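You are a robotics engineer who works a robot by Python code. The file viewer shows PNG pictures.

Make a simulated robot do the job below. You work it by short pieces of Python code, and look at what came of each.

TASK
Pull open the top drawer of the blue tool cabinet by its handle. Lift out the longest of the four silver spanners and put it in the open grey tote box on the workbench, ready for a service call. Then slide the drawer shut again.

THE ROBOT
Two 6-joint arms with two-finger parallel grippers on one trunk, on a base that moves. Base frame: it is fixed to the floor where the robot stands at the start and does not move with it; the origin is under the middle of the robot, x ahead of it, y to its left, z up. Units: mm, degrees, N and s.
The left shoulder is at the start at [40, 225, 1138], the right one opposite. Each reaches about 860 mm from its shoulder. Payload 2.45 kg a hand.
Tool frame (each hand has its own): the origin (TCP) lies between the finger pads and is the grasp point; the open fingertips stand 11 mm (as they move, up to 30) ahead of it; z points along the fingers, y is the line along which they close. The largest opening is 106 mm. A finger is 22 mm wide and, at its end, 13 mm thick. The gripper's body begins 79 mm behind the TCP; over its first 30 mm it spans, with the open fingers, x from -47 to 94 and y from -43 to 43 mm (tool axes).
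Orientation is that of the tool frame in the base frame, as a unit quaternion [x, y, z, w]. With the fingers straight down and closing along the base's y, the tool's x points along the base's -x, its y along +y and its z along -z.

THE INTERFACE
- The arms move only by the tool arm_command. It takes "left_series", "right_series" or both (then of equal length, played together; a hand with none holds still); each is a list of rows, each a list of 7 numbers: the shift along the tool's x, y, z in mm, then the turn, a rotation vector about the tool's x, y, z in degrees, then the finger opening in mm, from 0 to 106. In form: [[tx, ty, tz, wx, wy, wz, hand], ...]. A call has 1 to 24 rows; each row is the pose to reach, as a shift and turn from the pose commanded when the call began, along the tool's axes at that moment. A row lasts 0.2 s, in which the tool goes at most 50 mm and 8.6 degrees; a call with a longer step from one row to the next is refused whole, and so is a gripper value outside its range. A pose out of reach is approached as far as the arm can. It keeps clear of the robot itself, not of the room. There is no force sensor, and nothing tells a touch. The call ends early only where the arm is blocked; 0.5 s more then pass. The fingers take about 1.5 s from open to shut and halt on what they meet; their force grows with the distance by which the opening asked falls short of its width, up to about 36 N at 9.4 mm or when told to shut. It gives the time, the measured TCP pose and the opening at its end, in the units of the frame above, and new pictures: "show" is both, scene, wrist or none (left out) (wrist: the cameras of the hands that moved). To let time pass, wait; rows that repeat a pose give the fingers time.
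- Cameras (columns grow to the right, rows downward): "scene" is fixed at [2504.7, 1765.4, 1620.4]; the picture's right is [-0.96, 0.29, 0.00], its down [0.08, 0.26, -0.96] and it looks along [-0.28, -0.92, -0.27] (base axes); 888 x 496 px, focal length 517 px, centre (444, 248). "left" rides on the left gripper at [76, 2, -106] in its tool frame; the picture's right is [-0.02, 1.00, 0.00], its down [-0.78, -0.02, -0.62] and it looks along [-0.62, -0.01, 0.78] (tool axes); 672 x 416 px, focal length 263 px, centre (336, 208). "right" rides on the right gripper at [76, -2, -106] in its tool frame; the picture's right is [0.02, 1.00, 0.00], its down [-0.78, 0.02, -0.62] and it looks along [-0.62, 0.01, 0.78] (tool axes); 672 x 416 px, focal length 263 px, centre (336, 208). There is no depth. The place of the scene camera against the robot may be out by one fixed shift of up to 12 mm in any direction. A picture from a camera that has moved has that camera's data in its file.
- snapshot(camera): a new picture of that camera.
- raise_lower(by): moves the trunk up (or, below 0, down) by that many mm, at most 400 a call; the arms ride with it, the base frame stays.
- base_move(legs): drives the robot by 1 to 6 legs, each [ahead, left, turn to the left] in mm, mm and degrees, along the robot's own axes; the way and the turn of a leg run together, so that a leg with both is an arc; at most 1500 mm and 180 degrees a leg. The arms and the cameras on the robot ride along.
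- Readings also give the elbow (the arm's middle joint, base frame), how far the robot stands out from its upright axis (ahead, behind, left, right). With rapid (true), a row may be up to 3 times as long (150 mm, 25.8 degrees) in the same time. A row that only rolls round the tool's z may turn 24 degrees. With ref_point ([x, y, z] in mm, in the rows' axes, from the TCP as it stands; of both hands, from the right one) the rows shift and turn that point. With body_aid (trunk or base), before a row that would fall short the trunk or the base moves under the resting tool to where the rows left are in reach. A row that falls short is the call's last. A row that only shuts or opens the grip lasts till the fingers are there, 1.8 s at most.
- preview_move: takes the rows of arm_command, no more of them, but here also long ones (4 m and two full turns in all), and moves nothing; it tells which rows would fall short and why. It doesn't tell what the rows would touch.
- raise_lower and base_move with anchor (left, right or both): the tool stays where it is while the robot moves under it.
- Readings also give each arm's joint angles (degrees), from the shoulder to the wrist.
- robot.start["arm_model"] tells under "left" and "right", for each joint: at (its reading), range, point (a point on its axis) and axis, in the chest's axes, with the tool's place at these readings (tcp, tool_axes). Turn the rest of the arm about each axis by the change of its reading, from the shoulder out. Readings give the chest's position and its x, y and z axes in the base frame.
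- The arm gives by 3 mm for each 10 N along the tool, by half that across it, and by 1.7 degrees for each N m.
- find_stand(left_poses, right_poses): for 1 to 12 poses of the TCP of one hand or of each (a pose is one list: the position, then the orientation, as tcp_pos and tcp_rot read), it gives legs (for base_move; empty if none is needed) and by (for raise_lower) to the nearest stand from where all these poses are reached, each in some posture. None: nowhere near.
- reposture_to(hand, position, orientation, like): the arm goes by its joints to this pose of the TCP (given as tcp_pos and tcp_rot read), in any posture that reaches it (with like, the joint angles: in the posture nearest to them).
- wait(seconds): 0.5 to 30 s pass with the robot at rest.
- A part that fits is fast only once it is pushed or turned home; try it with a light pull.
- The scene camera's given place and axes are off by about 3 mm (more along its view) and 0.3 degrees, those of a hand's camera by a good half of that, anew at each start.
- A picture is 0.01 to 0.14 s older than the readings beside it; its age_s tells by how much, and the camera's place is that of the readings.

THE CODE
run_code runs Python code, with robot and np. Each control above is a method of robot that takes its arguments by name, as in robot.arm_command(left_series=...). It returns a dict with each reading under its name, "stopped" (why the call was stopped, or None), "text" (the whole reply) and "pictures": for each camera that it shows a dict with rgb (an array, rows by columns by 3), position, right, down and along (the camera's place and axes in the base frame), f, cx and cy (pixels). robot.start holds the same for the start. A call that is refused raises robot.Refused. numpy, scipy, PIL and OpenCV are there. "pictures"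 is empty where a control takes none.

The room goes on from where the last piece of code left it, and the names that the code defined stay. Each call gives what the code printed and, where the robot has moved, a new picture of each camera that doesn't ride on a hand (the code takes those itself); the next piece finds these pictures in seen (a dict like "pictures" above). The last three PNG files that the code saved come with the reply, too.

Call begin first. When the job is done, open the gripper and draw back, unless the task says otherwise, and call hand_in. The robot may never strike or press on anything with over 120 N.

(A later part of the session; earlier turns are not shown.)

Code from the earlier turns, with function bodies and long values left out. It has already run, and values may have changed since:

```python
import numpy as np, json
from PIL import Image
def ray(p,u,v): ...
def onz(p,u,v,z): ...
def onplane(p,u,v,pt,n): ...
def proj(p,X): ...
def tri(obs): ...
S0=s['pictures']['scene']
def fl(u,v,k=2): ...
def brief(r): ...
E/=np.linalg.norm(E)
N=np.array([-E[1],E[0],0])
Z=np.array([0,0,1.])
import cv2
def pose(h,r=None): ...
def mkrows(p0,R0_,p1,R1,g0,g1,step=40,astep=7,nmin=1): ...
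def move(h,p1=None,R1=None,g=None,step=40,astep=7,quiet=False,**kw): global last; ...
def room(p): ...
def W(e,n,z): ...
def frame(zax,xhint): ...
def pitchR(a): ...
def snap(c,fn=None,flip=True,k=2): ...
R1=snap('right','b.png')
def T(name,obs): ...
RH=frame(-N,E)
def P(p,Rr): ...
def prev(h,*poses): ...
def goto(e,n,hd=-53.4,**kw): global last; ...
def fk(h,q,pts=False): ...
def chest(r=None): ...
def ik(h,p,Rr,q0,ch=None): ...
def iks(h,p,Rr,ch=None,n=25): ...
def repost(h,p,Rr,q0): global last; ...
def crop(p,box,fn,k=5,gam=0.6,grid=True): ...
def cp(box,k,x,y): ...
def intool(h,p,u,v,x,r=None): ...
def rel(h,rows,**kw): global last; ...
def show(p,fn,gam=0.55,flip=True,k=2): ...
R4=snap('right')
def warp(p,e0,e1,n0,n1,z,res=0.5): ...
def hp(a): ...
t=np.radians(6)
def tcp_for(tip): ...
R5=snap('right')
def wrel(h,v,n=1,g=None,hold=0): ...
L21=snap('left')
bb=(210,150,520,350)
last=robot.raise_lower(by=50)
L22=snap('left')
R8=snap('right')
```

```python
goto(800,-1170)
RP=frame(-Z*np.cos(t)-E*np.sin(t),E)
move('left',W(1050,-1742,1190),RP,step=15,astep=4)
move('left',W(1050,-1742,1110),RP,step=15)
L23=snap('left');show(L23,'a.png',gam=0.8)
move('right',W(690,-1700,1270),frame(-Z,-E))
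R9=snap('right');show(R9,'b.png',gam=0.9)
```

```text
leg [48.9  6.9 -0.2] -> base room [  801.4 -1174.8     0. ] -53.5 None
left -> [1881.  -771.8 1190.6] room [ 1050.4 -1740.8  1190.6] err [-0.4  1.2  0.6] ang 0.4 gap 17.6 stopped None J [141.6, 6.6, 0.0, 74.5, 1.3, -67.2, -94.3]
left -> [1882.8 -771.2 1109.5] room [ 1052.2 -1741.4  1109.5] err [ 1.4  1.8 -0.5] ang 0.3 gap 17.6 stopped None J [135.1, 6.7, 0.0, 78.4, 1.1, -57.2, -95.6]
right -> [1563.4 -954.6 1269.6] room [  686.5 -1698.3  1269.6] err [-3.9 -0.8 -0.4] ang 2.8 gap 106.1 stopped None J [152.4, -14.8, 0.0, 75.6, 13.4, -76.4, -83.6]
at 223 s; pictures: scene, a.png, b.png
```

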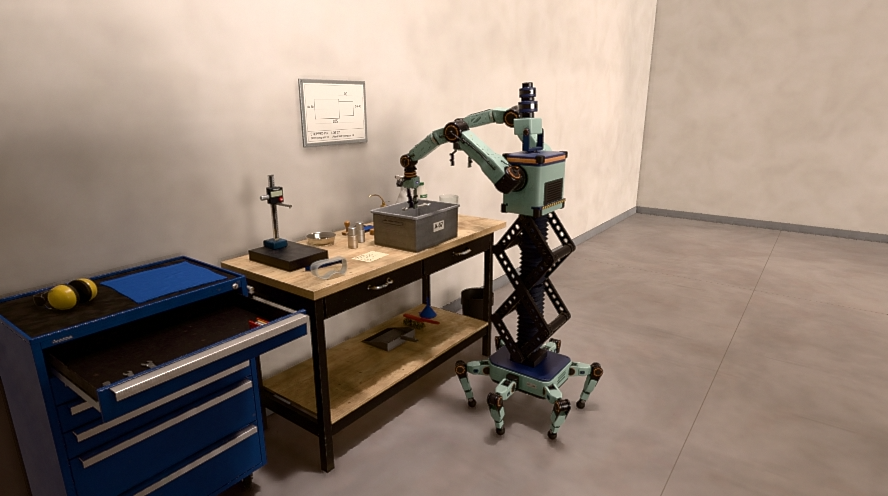

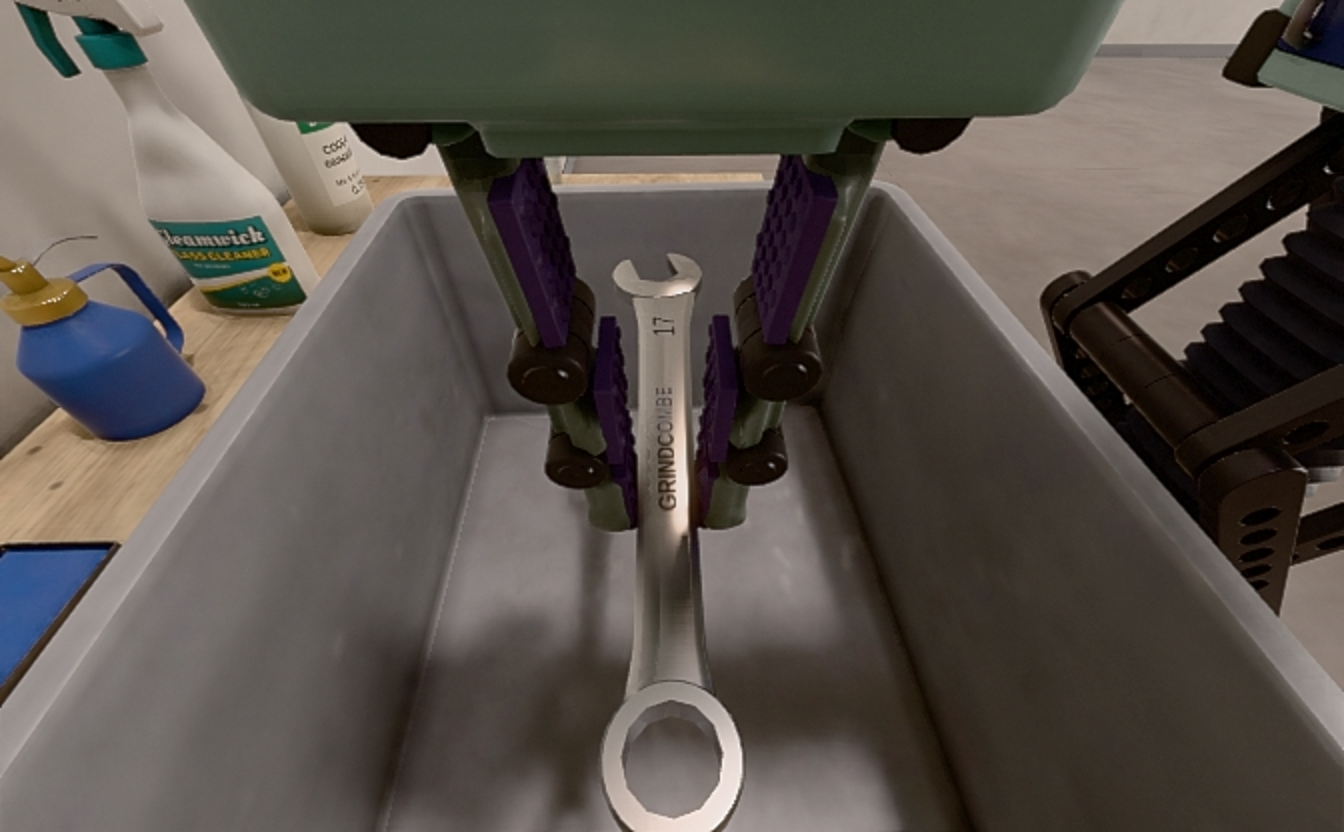

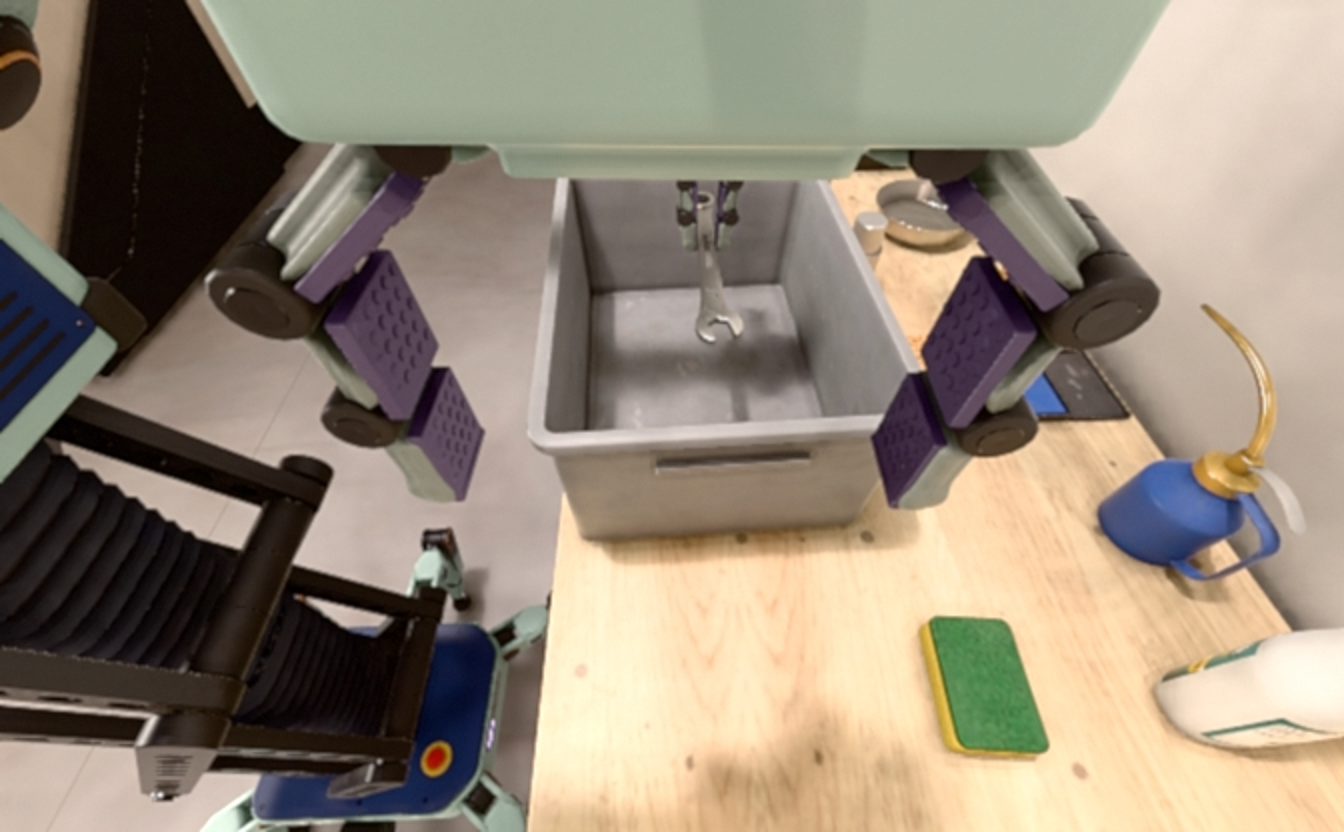

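```python
move('left',W(1048,-1744,1020),RP,step=15)
move('left',W(1048,-1744,958),RP,step=10)
z0=pose('left')[0][2];c=0
for i in range(10):
    wrel('left',[0,0,-3],hold=1);c+=3
    lag=pose('left')[0][2]-(z0-c);print('  cmd',z0-c,'lag %.1f'%lag)
    if lag>2.6 or last['stopped']: break
L24=snap('left');show(L24,'a.png',gam=0.7)
R10=snap('right');show(R10,'b.png',gam=0.9)
```

```text
left -> [1880.6 -777.2 1017.8] room [ 1046.9 -1744.9  1017.8] err [-0.3 -1.4 -2.2] ang 0.5 gap 17.6 stopped None J [125.2, 6.1, 0.0, 78.7, 3.2, -46.6, -97.4]
left -> [1881.3 -775.6  957.8] room [ 1048.4 -1744.    957.8] err [ 0.4  0.2 -0.2] ang 0.4 gap 17.6 stopped None J [117.7, 6.2, 0.0, 76.3, 4.7, -41.9, -98.7]
left room [ 1047.8 -1744.8   953.9] gap 17.6 stopped None J [117.4, 6.1, 0.0, 76.3, 4.7, -41.7, -98.7]
  cmd 954.8 lag -0.9
left room [ 1048.2 -1744.    951.2] gap 17.6 stopped None J [116.9, 6.1, 0.0, 76.1, 4.8, -41.4, -98.8]
  cmd 951.8 lag -0.6
left room [ 1048.3 -1744.4   948.6] gap 17.6 stopped None J [116.5, 6.1, 0.0, 75.9, 4.9, -41.2, -98.9]
  cmd 948.8 lag -0.2
left room [ 1047.6 -1744.8   945.4] gap 17.6 stopped None J [116.2, 6.1, 0.0, 75.7, 5.0, -41.0, -99.0]
  cmd 945.8 lag -0.4
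left room [ 1048.5 -1744.4   943.1] gap 17.6 stopped None J [115.8, 6.1, 0.0, 75.5, 5.1, -40.8, -99.1]
  cmd 942.8 lag 0.3
left room [ 1047.3 -1744.1   940.4] gap 17.6 stopped None J [115.3, 6.0, 0.0, 75.3, 5.2, -40.6, -99.2]
  cmd 939.8 lag 0.6
left room [ 1047.3 -1743.    936.3] gap 17.6 stopped None J [114.9, 6.0, 0.0, 75.3, 5.3, -40.3, -99.3]
  cmd 936.8 lag -0.5
left room [ 1048.  -1744.4   934.6] gap 17.6 stopped None J [114.5, 6.1, 0.0, 74.8, 5.5, -40.4, -99.5]
  cmd 933.8 lag 0.8
left room [ 1048.  -1744.1   934.5] gap 17.6 stopped None J [114.5, 6.1, 0.0, 74.9, 5.6, -40.1, -99.6]
  cmd 930.8 lag 3.7
at 233 s; pictures: scene, a.png, b.png
```

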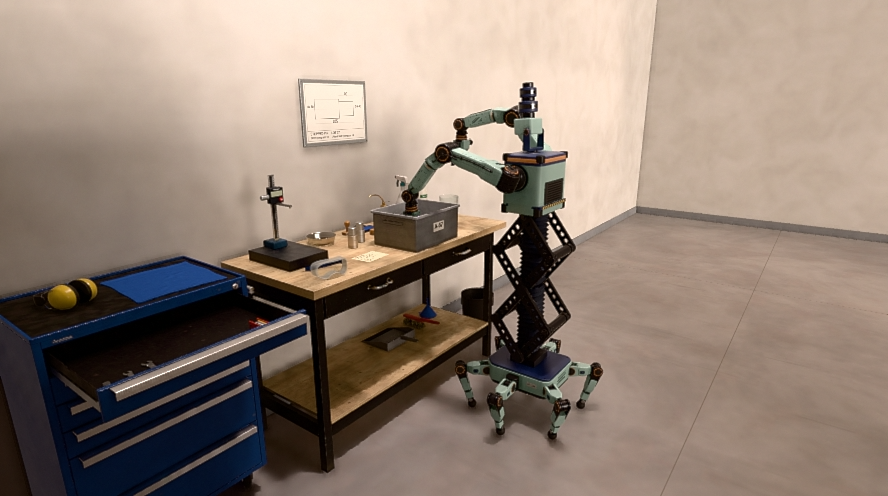

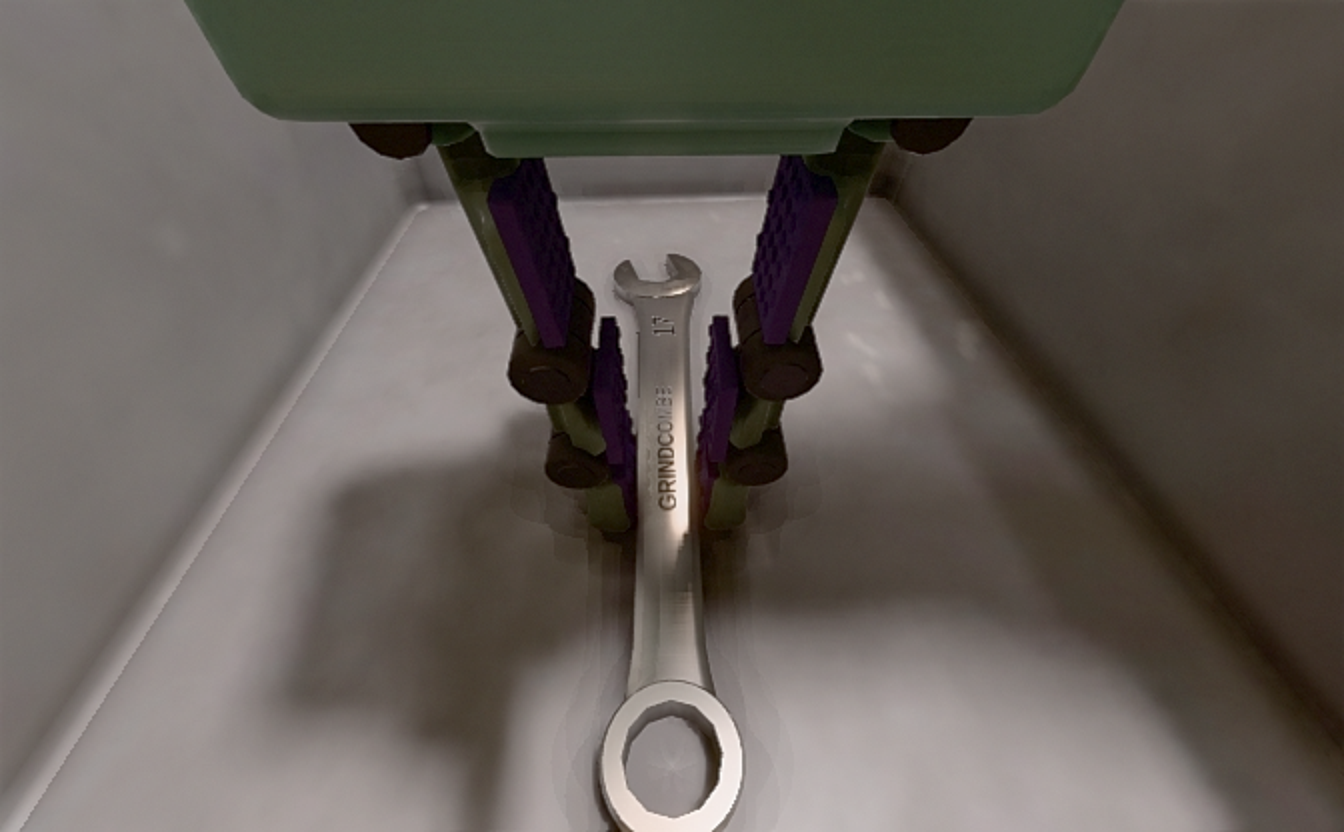

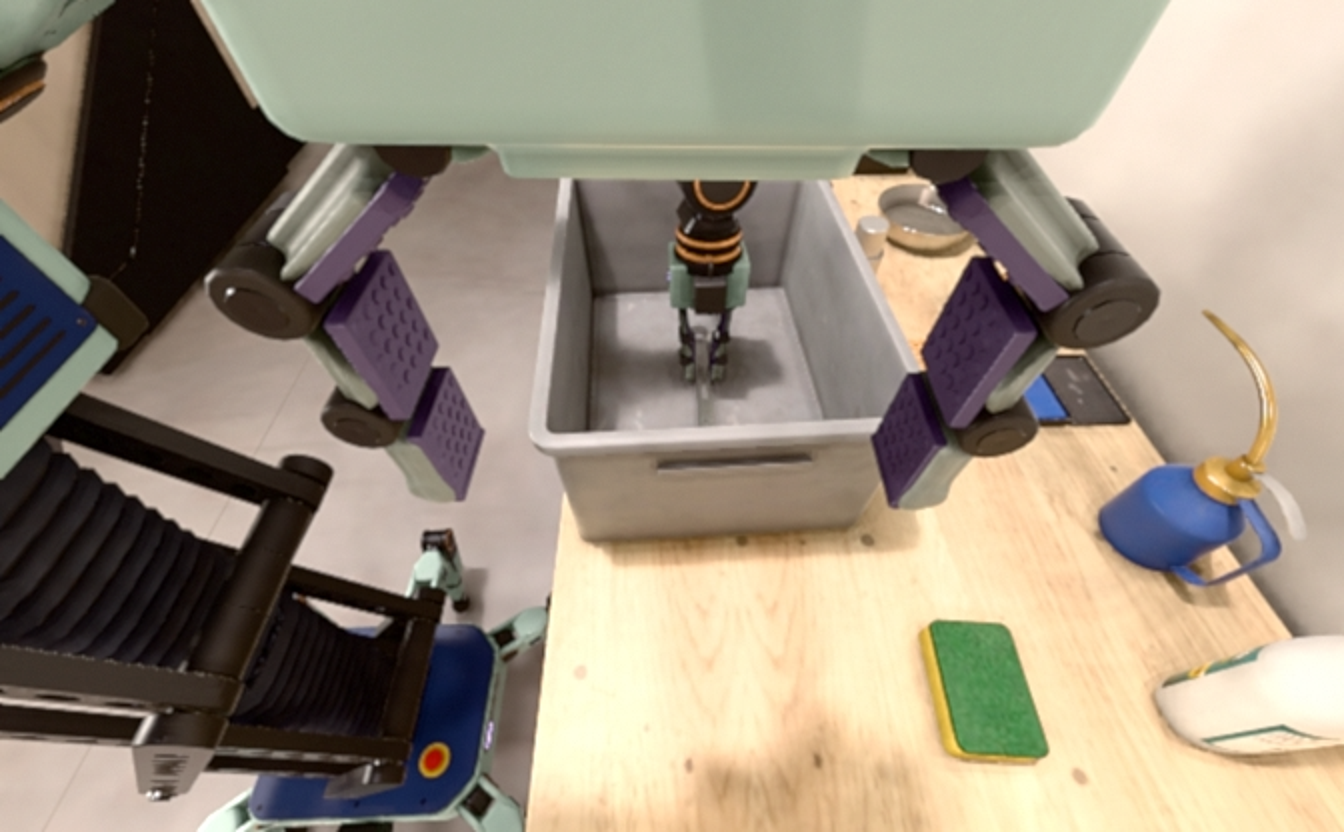

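```python
wrel('left',[0,0,3.5],hold=1)
rel('left',[[0,0,0,0,0,0,45]]*2)
wrel('left',[0,0,40],n=4)
wrel('left',[0,0,220],n=9)
L25=snap('left');show(L25,'a.png',gam=0.7)
```

```text
left room [ 1047.9 -1744.    934.6] gap 17.6 stopped None J [114.7, 6.1, 0.0, 75.1, 5.5, -40.1, -99.5]
left room [ 1048.3 -1743.2   934. ] gap 44.2 stopped None J [114.6, 6.0, 0.0, 75.0, 5.5, -40.1, -99.5]
left room [ 1047.6 -1743.7   975.1] gap 44.2 stopped None J [120.0, 6.2, 0.0, 77.4, 4.4, -43.0, -98.3]
left room [ 1050.  -1742.5  1194.6] gap 44.2 stopped None J [141.2, 6.1, 0.0, 73.1, 1.4, -68.3, -94.1]
at 238 s; pictures: scene, a.png
```

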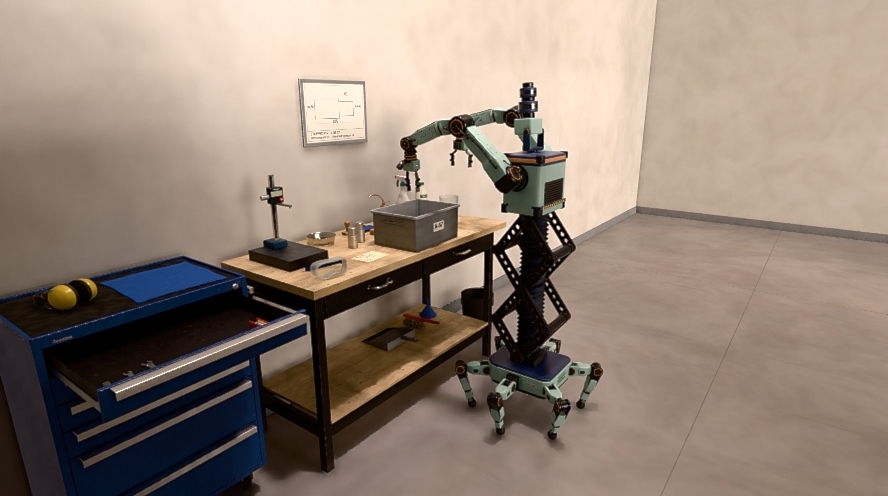

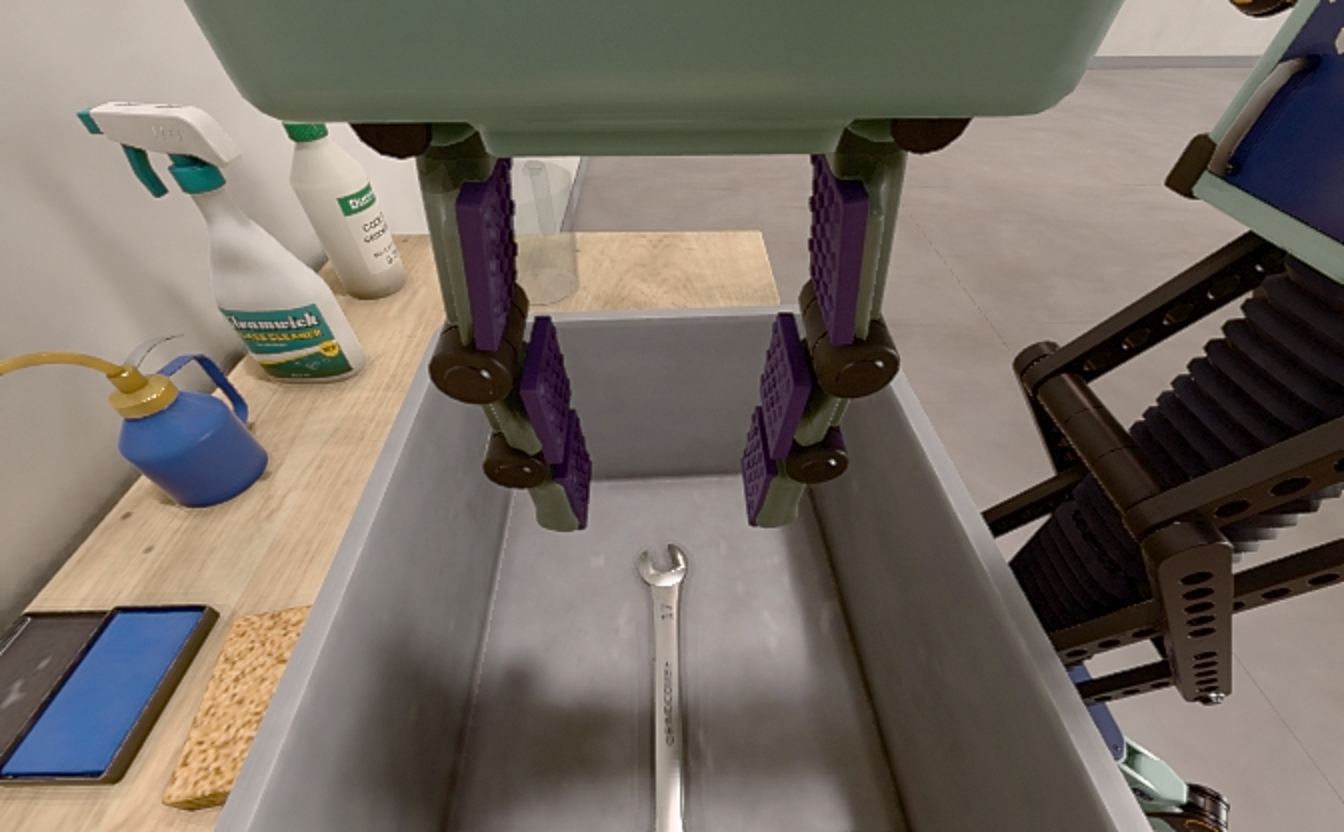

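```python
move('right',W(570,-1650,1270),pitchR(0))
move('left',W(1035,-1690,1210),pitchR(0))
goto(800,-720)
goto(2110,-700)
print(room(pose('left')[0]),room(pose('right')[0]))
repost('left',W(2345,-1250,1130),RH,[130,5,0,130,-5,90,-92])
last=robot.raise_lower(by=-130)
move('left',W(2343,-1290,917),RH,g=50)
goto(2110,-725)
L26=snap('left');crop(L26,(200,80,480,340),'a.png',k=3)
R11=snap('right');show(R11,'b.png')
print(room(pose('left')[0]),room(pose('right')[0]))
```

```text
right -> [1442.6 -986.3 1271.7] room [  570.6 -1651.8  1271.7] err [ 1.5 -1.1  1.7] ang 0.4 gap 106.1 stopped None J [161.4, 1.0, 0.0, 90.8, -0.7, -70.8, -0.2]
left -> [1837.3 -741.7 1210.1] room [ 1033.3 -1690.6  1210.1] err [-1.  -1.5  0.1] ang 0.2 gap 44.2 stopped None J [151.6, 1.1, 0.0, 87.6, -1.2, -64.0, 0.3]
leg [-454.8   -2.1    0.1] -> base room [ 805.9 -708.5    0. ] -54.6 None
leg [ -35.4 1303.6    1.2] -> base room [2104.  -667.7    0. ] -52.2 None
[ 2358.5 -1179.6  1212.2] [ 1892.5 -1151.6  1274.5]
ik [127.7  -0.1   0.  123.   -1.5  85.3 -90. ] 3.167303390915268e-13
[ 2345.1 -1249.5  1129.9] [-0.2  0.4 -0.1] None [127.6, 0.4, 0.0, 123.4, -1.8, 85.8, -90.3]
left -> [2648.1  360.9  916.3] room [ 2341.5 -1288.4   916.3] err [-2.1  0.3 -0.7] ang 0.4 gap 49.7 stopped None J [110.8, -0.7, 0.0, 106.6, -0.8, 86.1, -89.8]
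leg [57.4  4.7 -1.2] -> base room [2111.2 -728.7    0. ] -53.3 None
[ 2334.  -1349.4   916.5] [ 1886.9 -1203.8  1144. ]
at 279 s; pictures: scene, a.png, b.png
```

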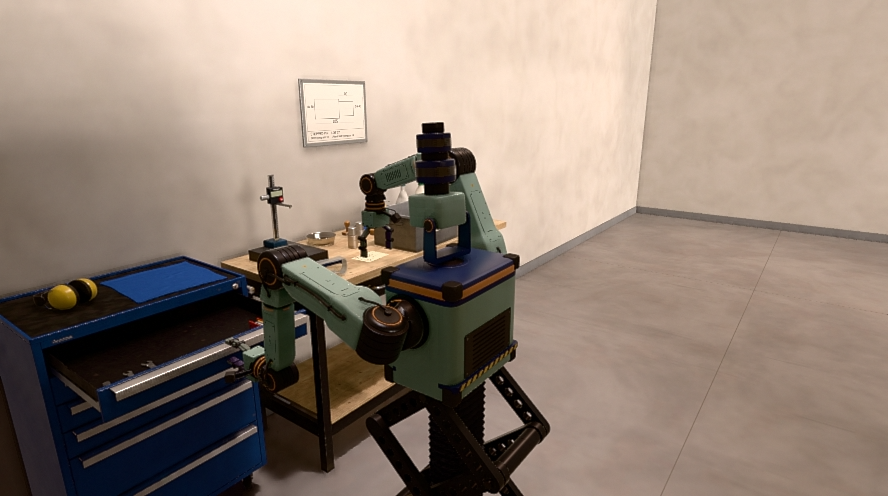

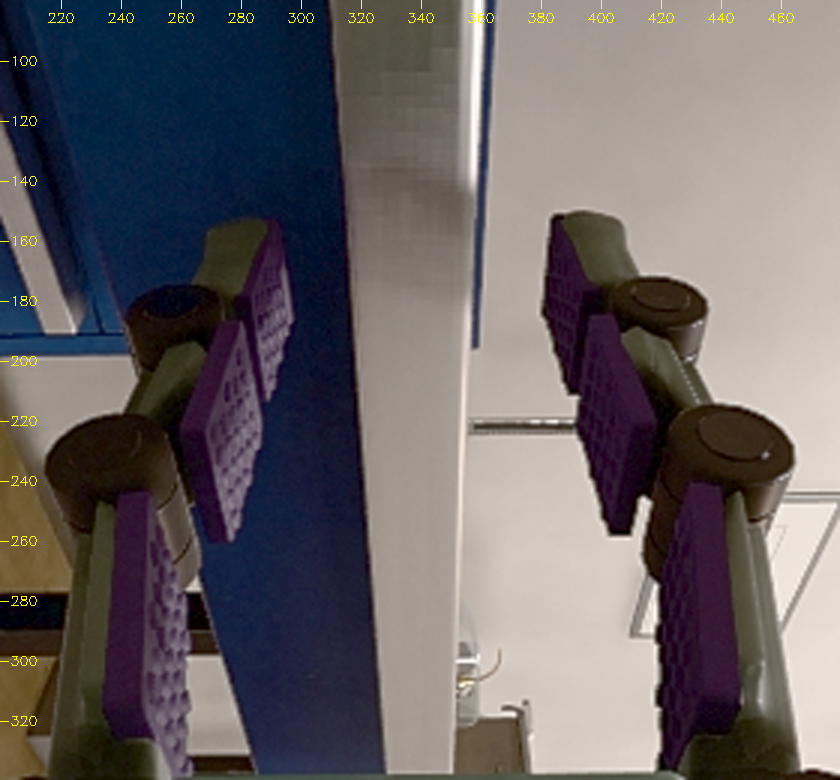

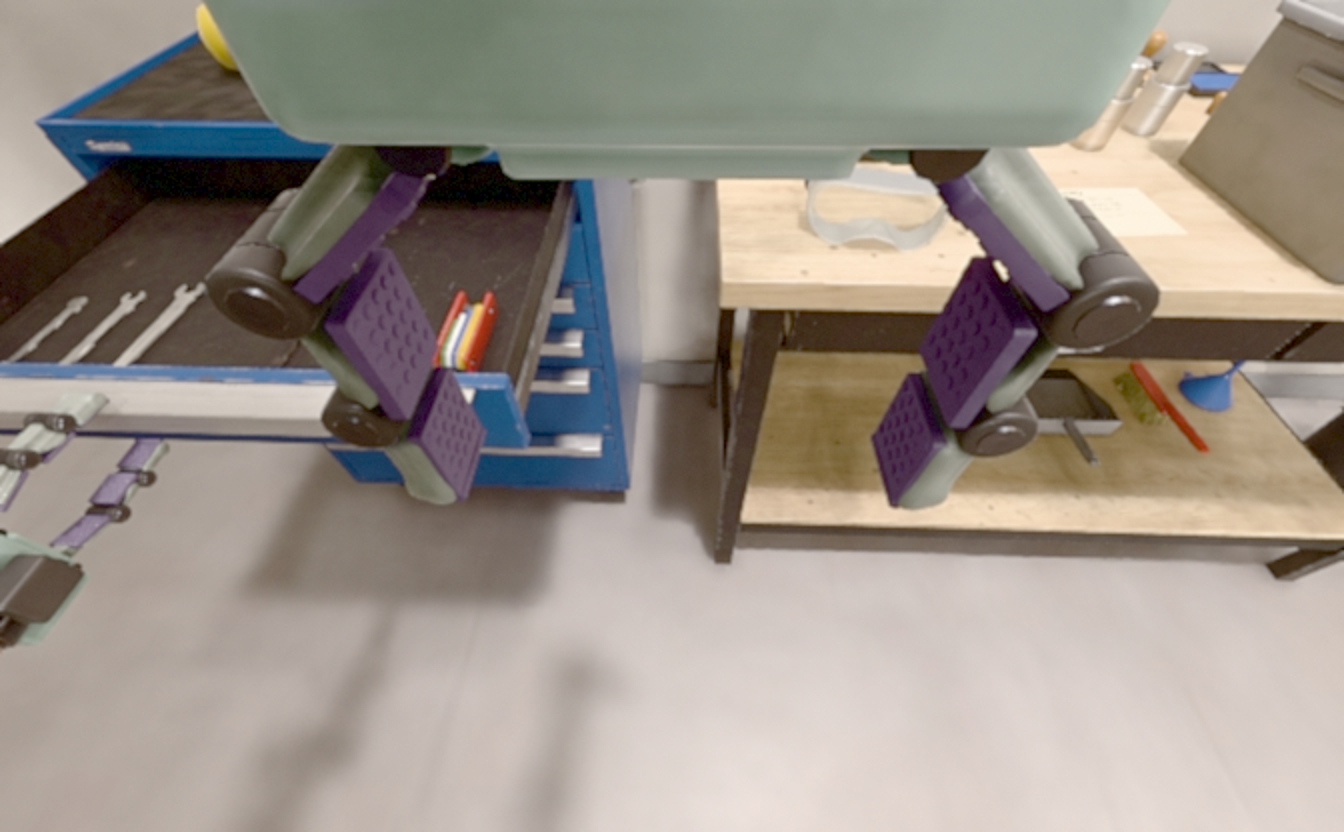

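```python
move('left',W(2343,-1370,917),RH,step=8)
rel('left',[[0,0,0,0,0,0,0]]*3)
assert 20<last['left_finger_gap']<27
wrel('left',-160*N,n=16)
nh=room(pose('left')[0])[1]
rel('left',[[0,0,0,0,0,0,50]]*2)
move('left',W(2343,-1235,917),RH,step=30)
goto(2110,-965)
move('left',W(2343,nh+40,917),RH,step=15)
L27=snap('left');crop(L27,(200,80,480,340),'a.png',k=3);print(nh)
```

```text
left -> [2697.2  295.1  917.4] room [ 2341.7 -1370.5   917.4] err [-0.7 -1.2  0.4] ang 0.4 gap 49.7 stopped None J [110.6, 0.4, 0.0, 102.6, -0.7, 81.8, -90.2]
left room [ 2343.4 -1370.3   916.2] gap 23.5 stopped None J [110.2, 0.5, 0.0, 102.4, -0.8, 82.2, -90.1]
left room [ 2341.7 -1529.2   916.2] gap 23.5 stopped None J [95.8, 0.1, 0.0, 57.2, -0.5, 51.5, -89.7]
left room [ 2342.6 -1531.1   915.6] gap 49.9 stopped None J [95.7, 0.2, 0.0, 56.6, -0.6, 50.9, -89.7]
left -> [2613.9  405.4  917.4] room [ 2340.6 -1232.3   917.4] err [-3.6  0.7  0.4] ang 0.3 gap 49.9 stopped None J [110.8, 0.6, 0.0, 127.9, -0.9, 106.9, -90.6]
leg [236.1  -1.7  -0.1] -> base room [2116.2 -963.1    0. ] -53.3 None
left -> [2769.6  197.3  916.5] room [ 2341.6 -1492.2   916.5] err [ 0.6 -3.3 -0.5] ang 0.3 gap 49.9 stopped None J [111.0, 1.4, 0.0, 124.6, -1.7, 103.6, -90.9]
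-1529.2305847371604
at 295 s; pictures: scene, a.png
```

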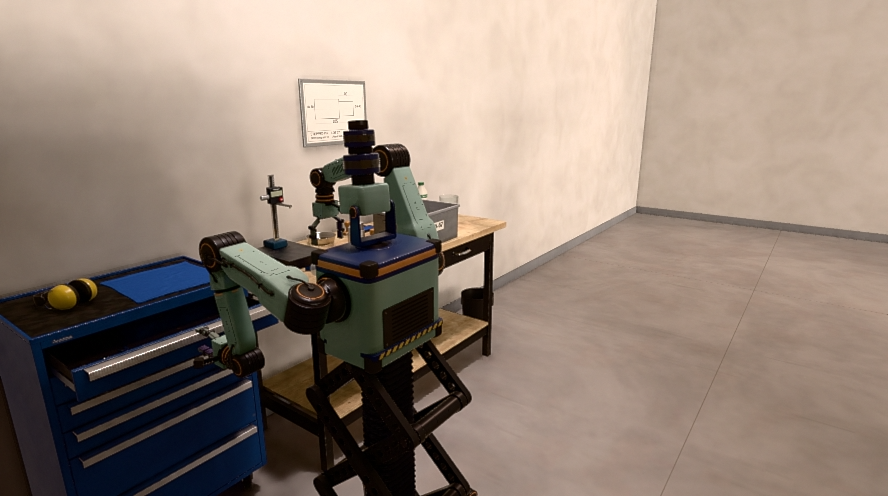

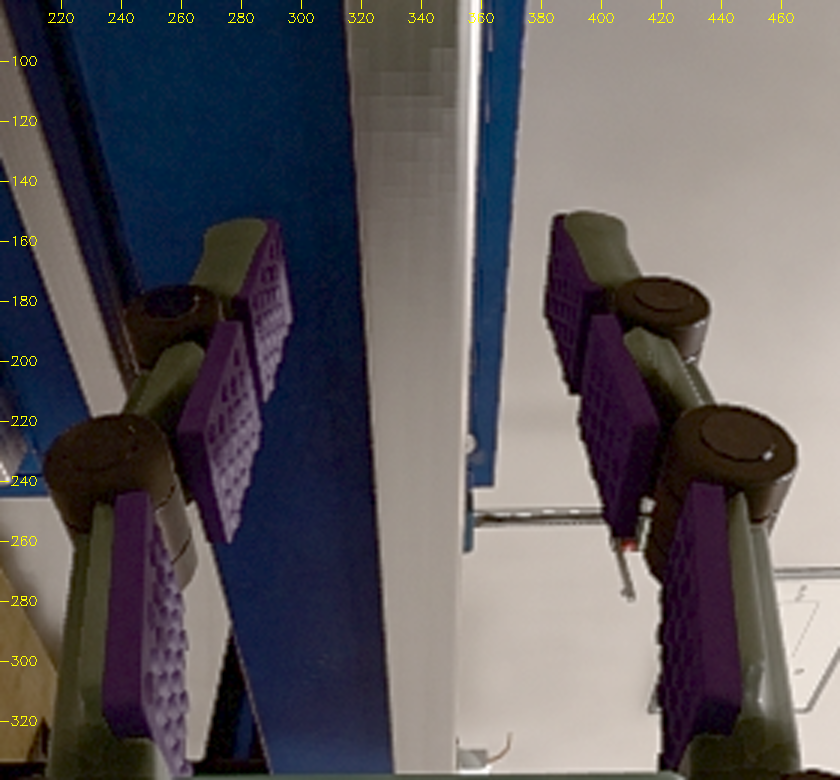

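```python
move('left',W(2343,nh,917),RH,step=8)
rel('left',[[0,0,0,0,0,0,0]]*3)
assert 20<last['left_finger_gap']<27
n0=room(pose('left')[0])[1]
wrel('left',-200*N,n=20);c=200
for i in range(10):
    wrel('left',-3*N,hold=1);c+=3
    lag=room(pose('left')[0])[1]-(n0-c);print('  cmd %.1f lag %.1f'%(n0-c,lag))
    if lag>7 or last['stopped']: break
L28=snap('left');crop(L28,(200,80,480,340),'a.png',k=4)
```

```text
left -> [2792.1  169.8  916. ] room [ 2343.2 -1527.7   916. ] err [-0.7  1.3 -1. ] ang 0.4 gap 49.9 stopped None J [111.7, 0.9, 0.0, 118.2, -0.6, 96.6, -90.4]
left room [ 2343.3 -1528.1   915.9] gap 23.5 stopped None J [111.5, 0.9, 0.0, 118.1, -0.6, 96.8, -90.4]
left room [ 2342.8 -1727.6   916.3] gap 23.2 stopped None J [101.1, 0.3, 0.0, 71.6, -0.1, 61.0, -90.0]
left room [ 2342.3 -1731.2   916.7] gap 23.2 stopped None J [100.7, 0.3, 0.0, 70.4, -0.1, 60.2, -90.0]
  cmd -1731.1 lag -0.1
left room [ 2341.6 -1736.    916.5] gap 23.2 stopped None J [100.2, 0.3, 0.0, 69.0, -0.1, 59.3, -90.0]
  cmd -1734.1 lag -1.9
left room [ 2342.7 -1738.8   915.5] gap 23.2 stopped None J [99.8, 0.3, 0.0, 68.0, -0.1, 58.7, -90.0]
  cmd -1737.1 lag -1.7
left room [ 2342.3 -1742.    915.6] gap 23.2 stopped None J [99.4, 0.3, 0.0, 66.7, -0.1, 57.9, -90.0]
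  cmd -1740.1 lag -1.9
left room [ 2342.4 -1744.5   916.2] gap 23.2 stopped None J [99.0, 0.2, 0.0, 66.0, 0.0, 57.5, -90.0]
  cmd -1743.1 lag -1.4
left room [ 2342.4 -1745.2   916.2] gap 23.2 stopped None J [98.9, 0.3, 0.0, 65.6, -0.1, 57.2, -90.0]
  cmd -1746.1 lag 0.9
left room [ 2342.  -1744.1   916.4] gap 23.2 stopped None J [98.6, 0.2, 0.0, 65.1, 0.0, 56.9, -90.0]
  cmd -1749.1 lag 4.9
left room [ 2342.  -1744.1   916.3] gap 23.2 stopped None J [98.3, 0.2, 0.0, 64.7, -0.1, 56.7, -90.0]
  cmd -1752.1 lag 7.9
at 307 s; pictures: scene, a.png
```

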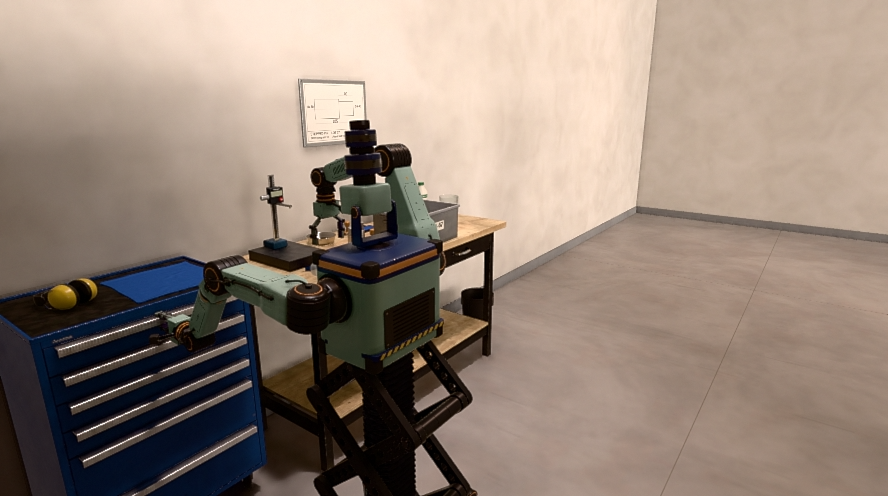

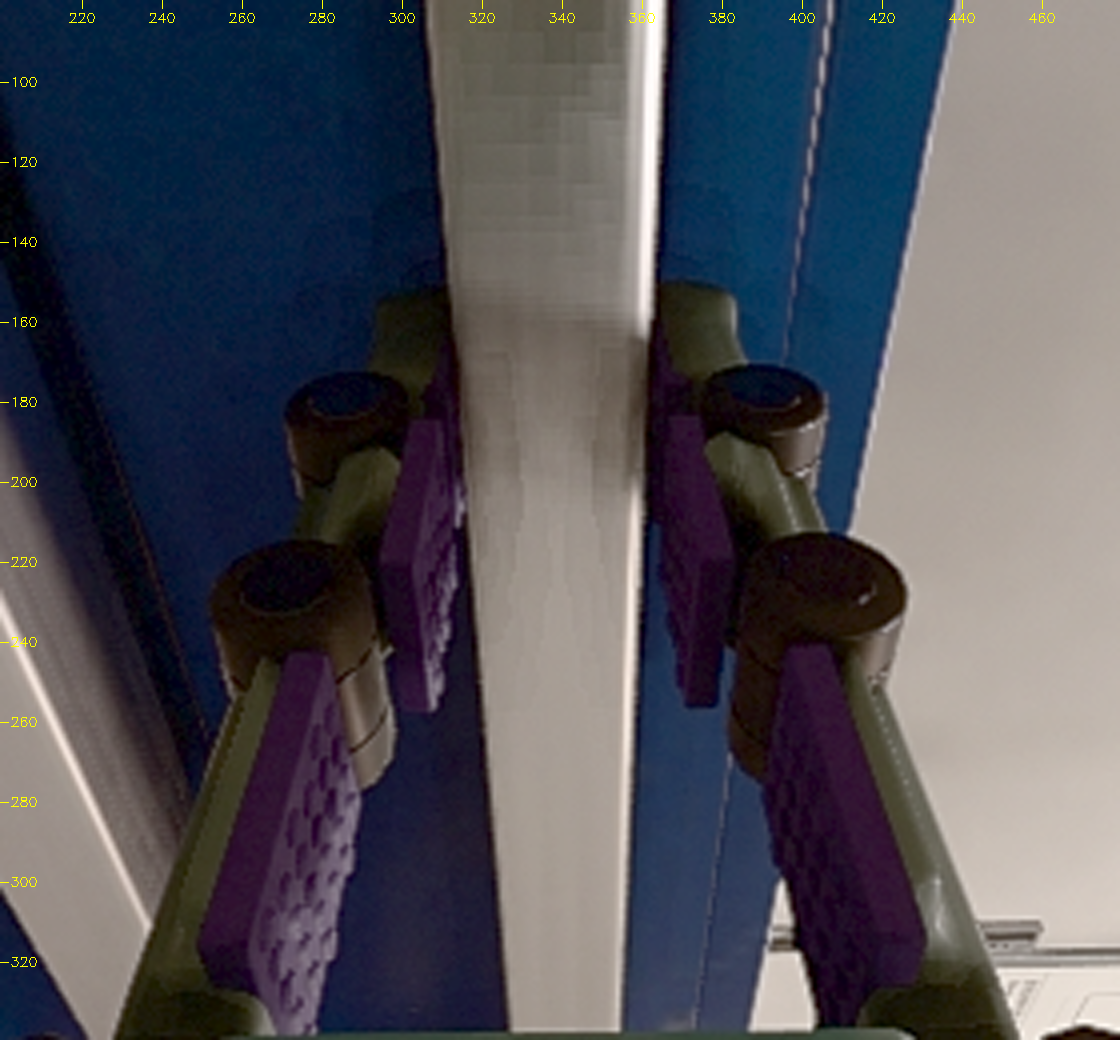

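```python
wrel('left',5*N,hold=1)
rel('left',[[0,0,0,0,0,0,55]]*2)
wrel('left',100*N,n=5)
goto(2309,-970)
move('left',W(2660,-1640,916),RH,g=106)
move('left',W(2700,-1715,916),RH,step=20)
L29=snap('left');crop(L29,(100,40,460,300),'a.png',k=4)
move('left',W(2570,-1560,960),RH)
goto(2309,-700)
S1=snap('scene')
Image.fromarray(np.vstack([cv2.resize(x['rgb'][230:496,0:300],None,fx=3,fy=3,interpolation=cv2.INTER_CUBIC) for x in (S0,S1)])).save('b.png')
```

```text
left room [ 2342.  -1744.1   916.3] gap 23.2 stopped None J [98.8, 0.2, 0.0, 65.5, -0.1, 57.2, -90.0]
left room [ 2342.3 -1747.8   914.6] gap 54.8 stopped None J [98.9, 0.3, 0.0, 65.2, -0.2, 56.2, -90.1]
left room [ 2342.7 -1646.5   915. ] gap 54.8 stopped None J [108.2, 0.4, 0.0, 93.9, -0.2, 75.5, -90.2]
leg [  6.9 192.8  -0.1] -> base room [2307.3 -968.6    0. ] -53.9 None
left -> [3111.8  265.9  914.6] room [ 2657.2 -1641.1   914.6] err [-1.6 -2.5 -1.4] ang 0.4 gap 105.2 stopped None J [108.7, 21.8, 0.0, 92.5, -21.4, 73.4, -91.2]
left -> [3187.9  231.   917. ] room [ 2697.5 -1714.5   917. ] err [-2.3 -1.1  1. ] ang 0.2 gap 105.2 stopped None J [101.2, 21.1, 0.0, 69.3, -24.0, 59.8, -81.3]
left -> [2994.   276.6  959.3] room [ 2569.  -1562.3   959.3] err [ 0.6 -2.4 -0.7] ang 0.4 gap 105.2 stopped None J [119.5, 11.0, 0.0, 118.0, -9.4, 88.3, -95.2]
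leg [-268.6   -0.8    0.5] -> base room [2304.  -700.5    0. ] -53.1 None
at 326 s; pictures: scene, a.png, b.png
```

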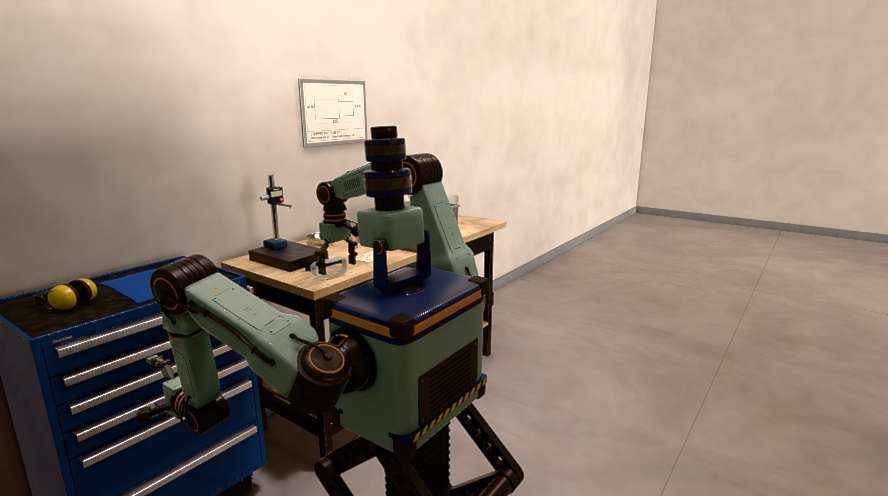

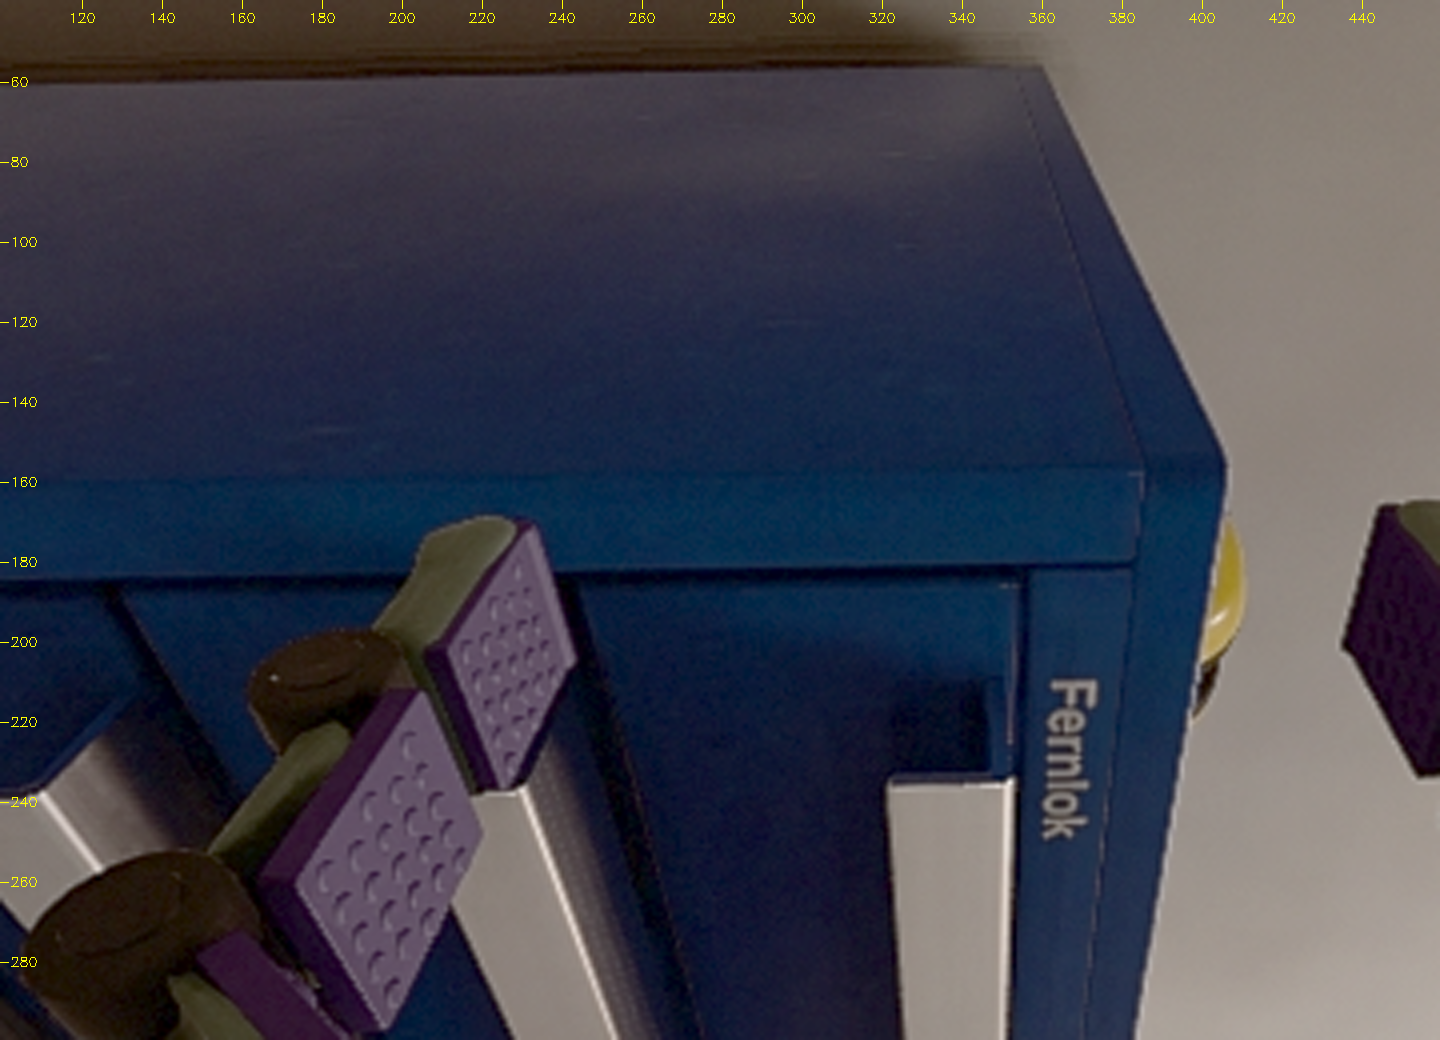

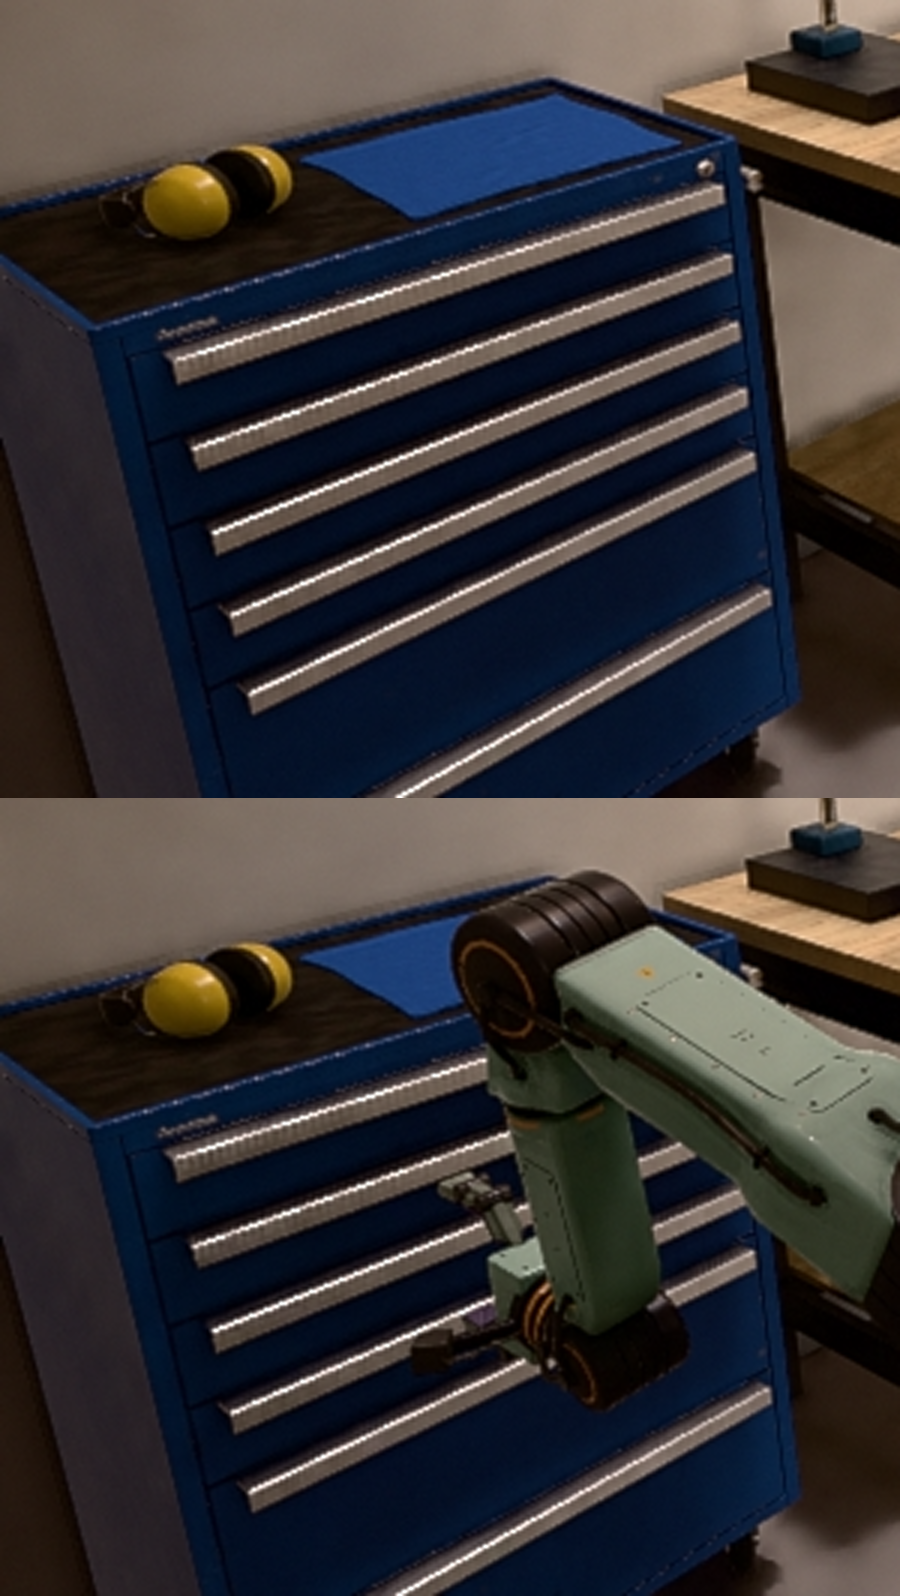

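Request:
hand_in()

```text
Handed in.
```

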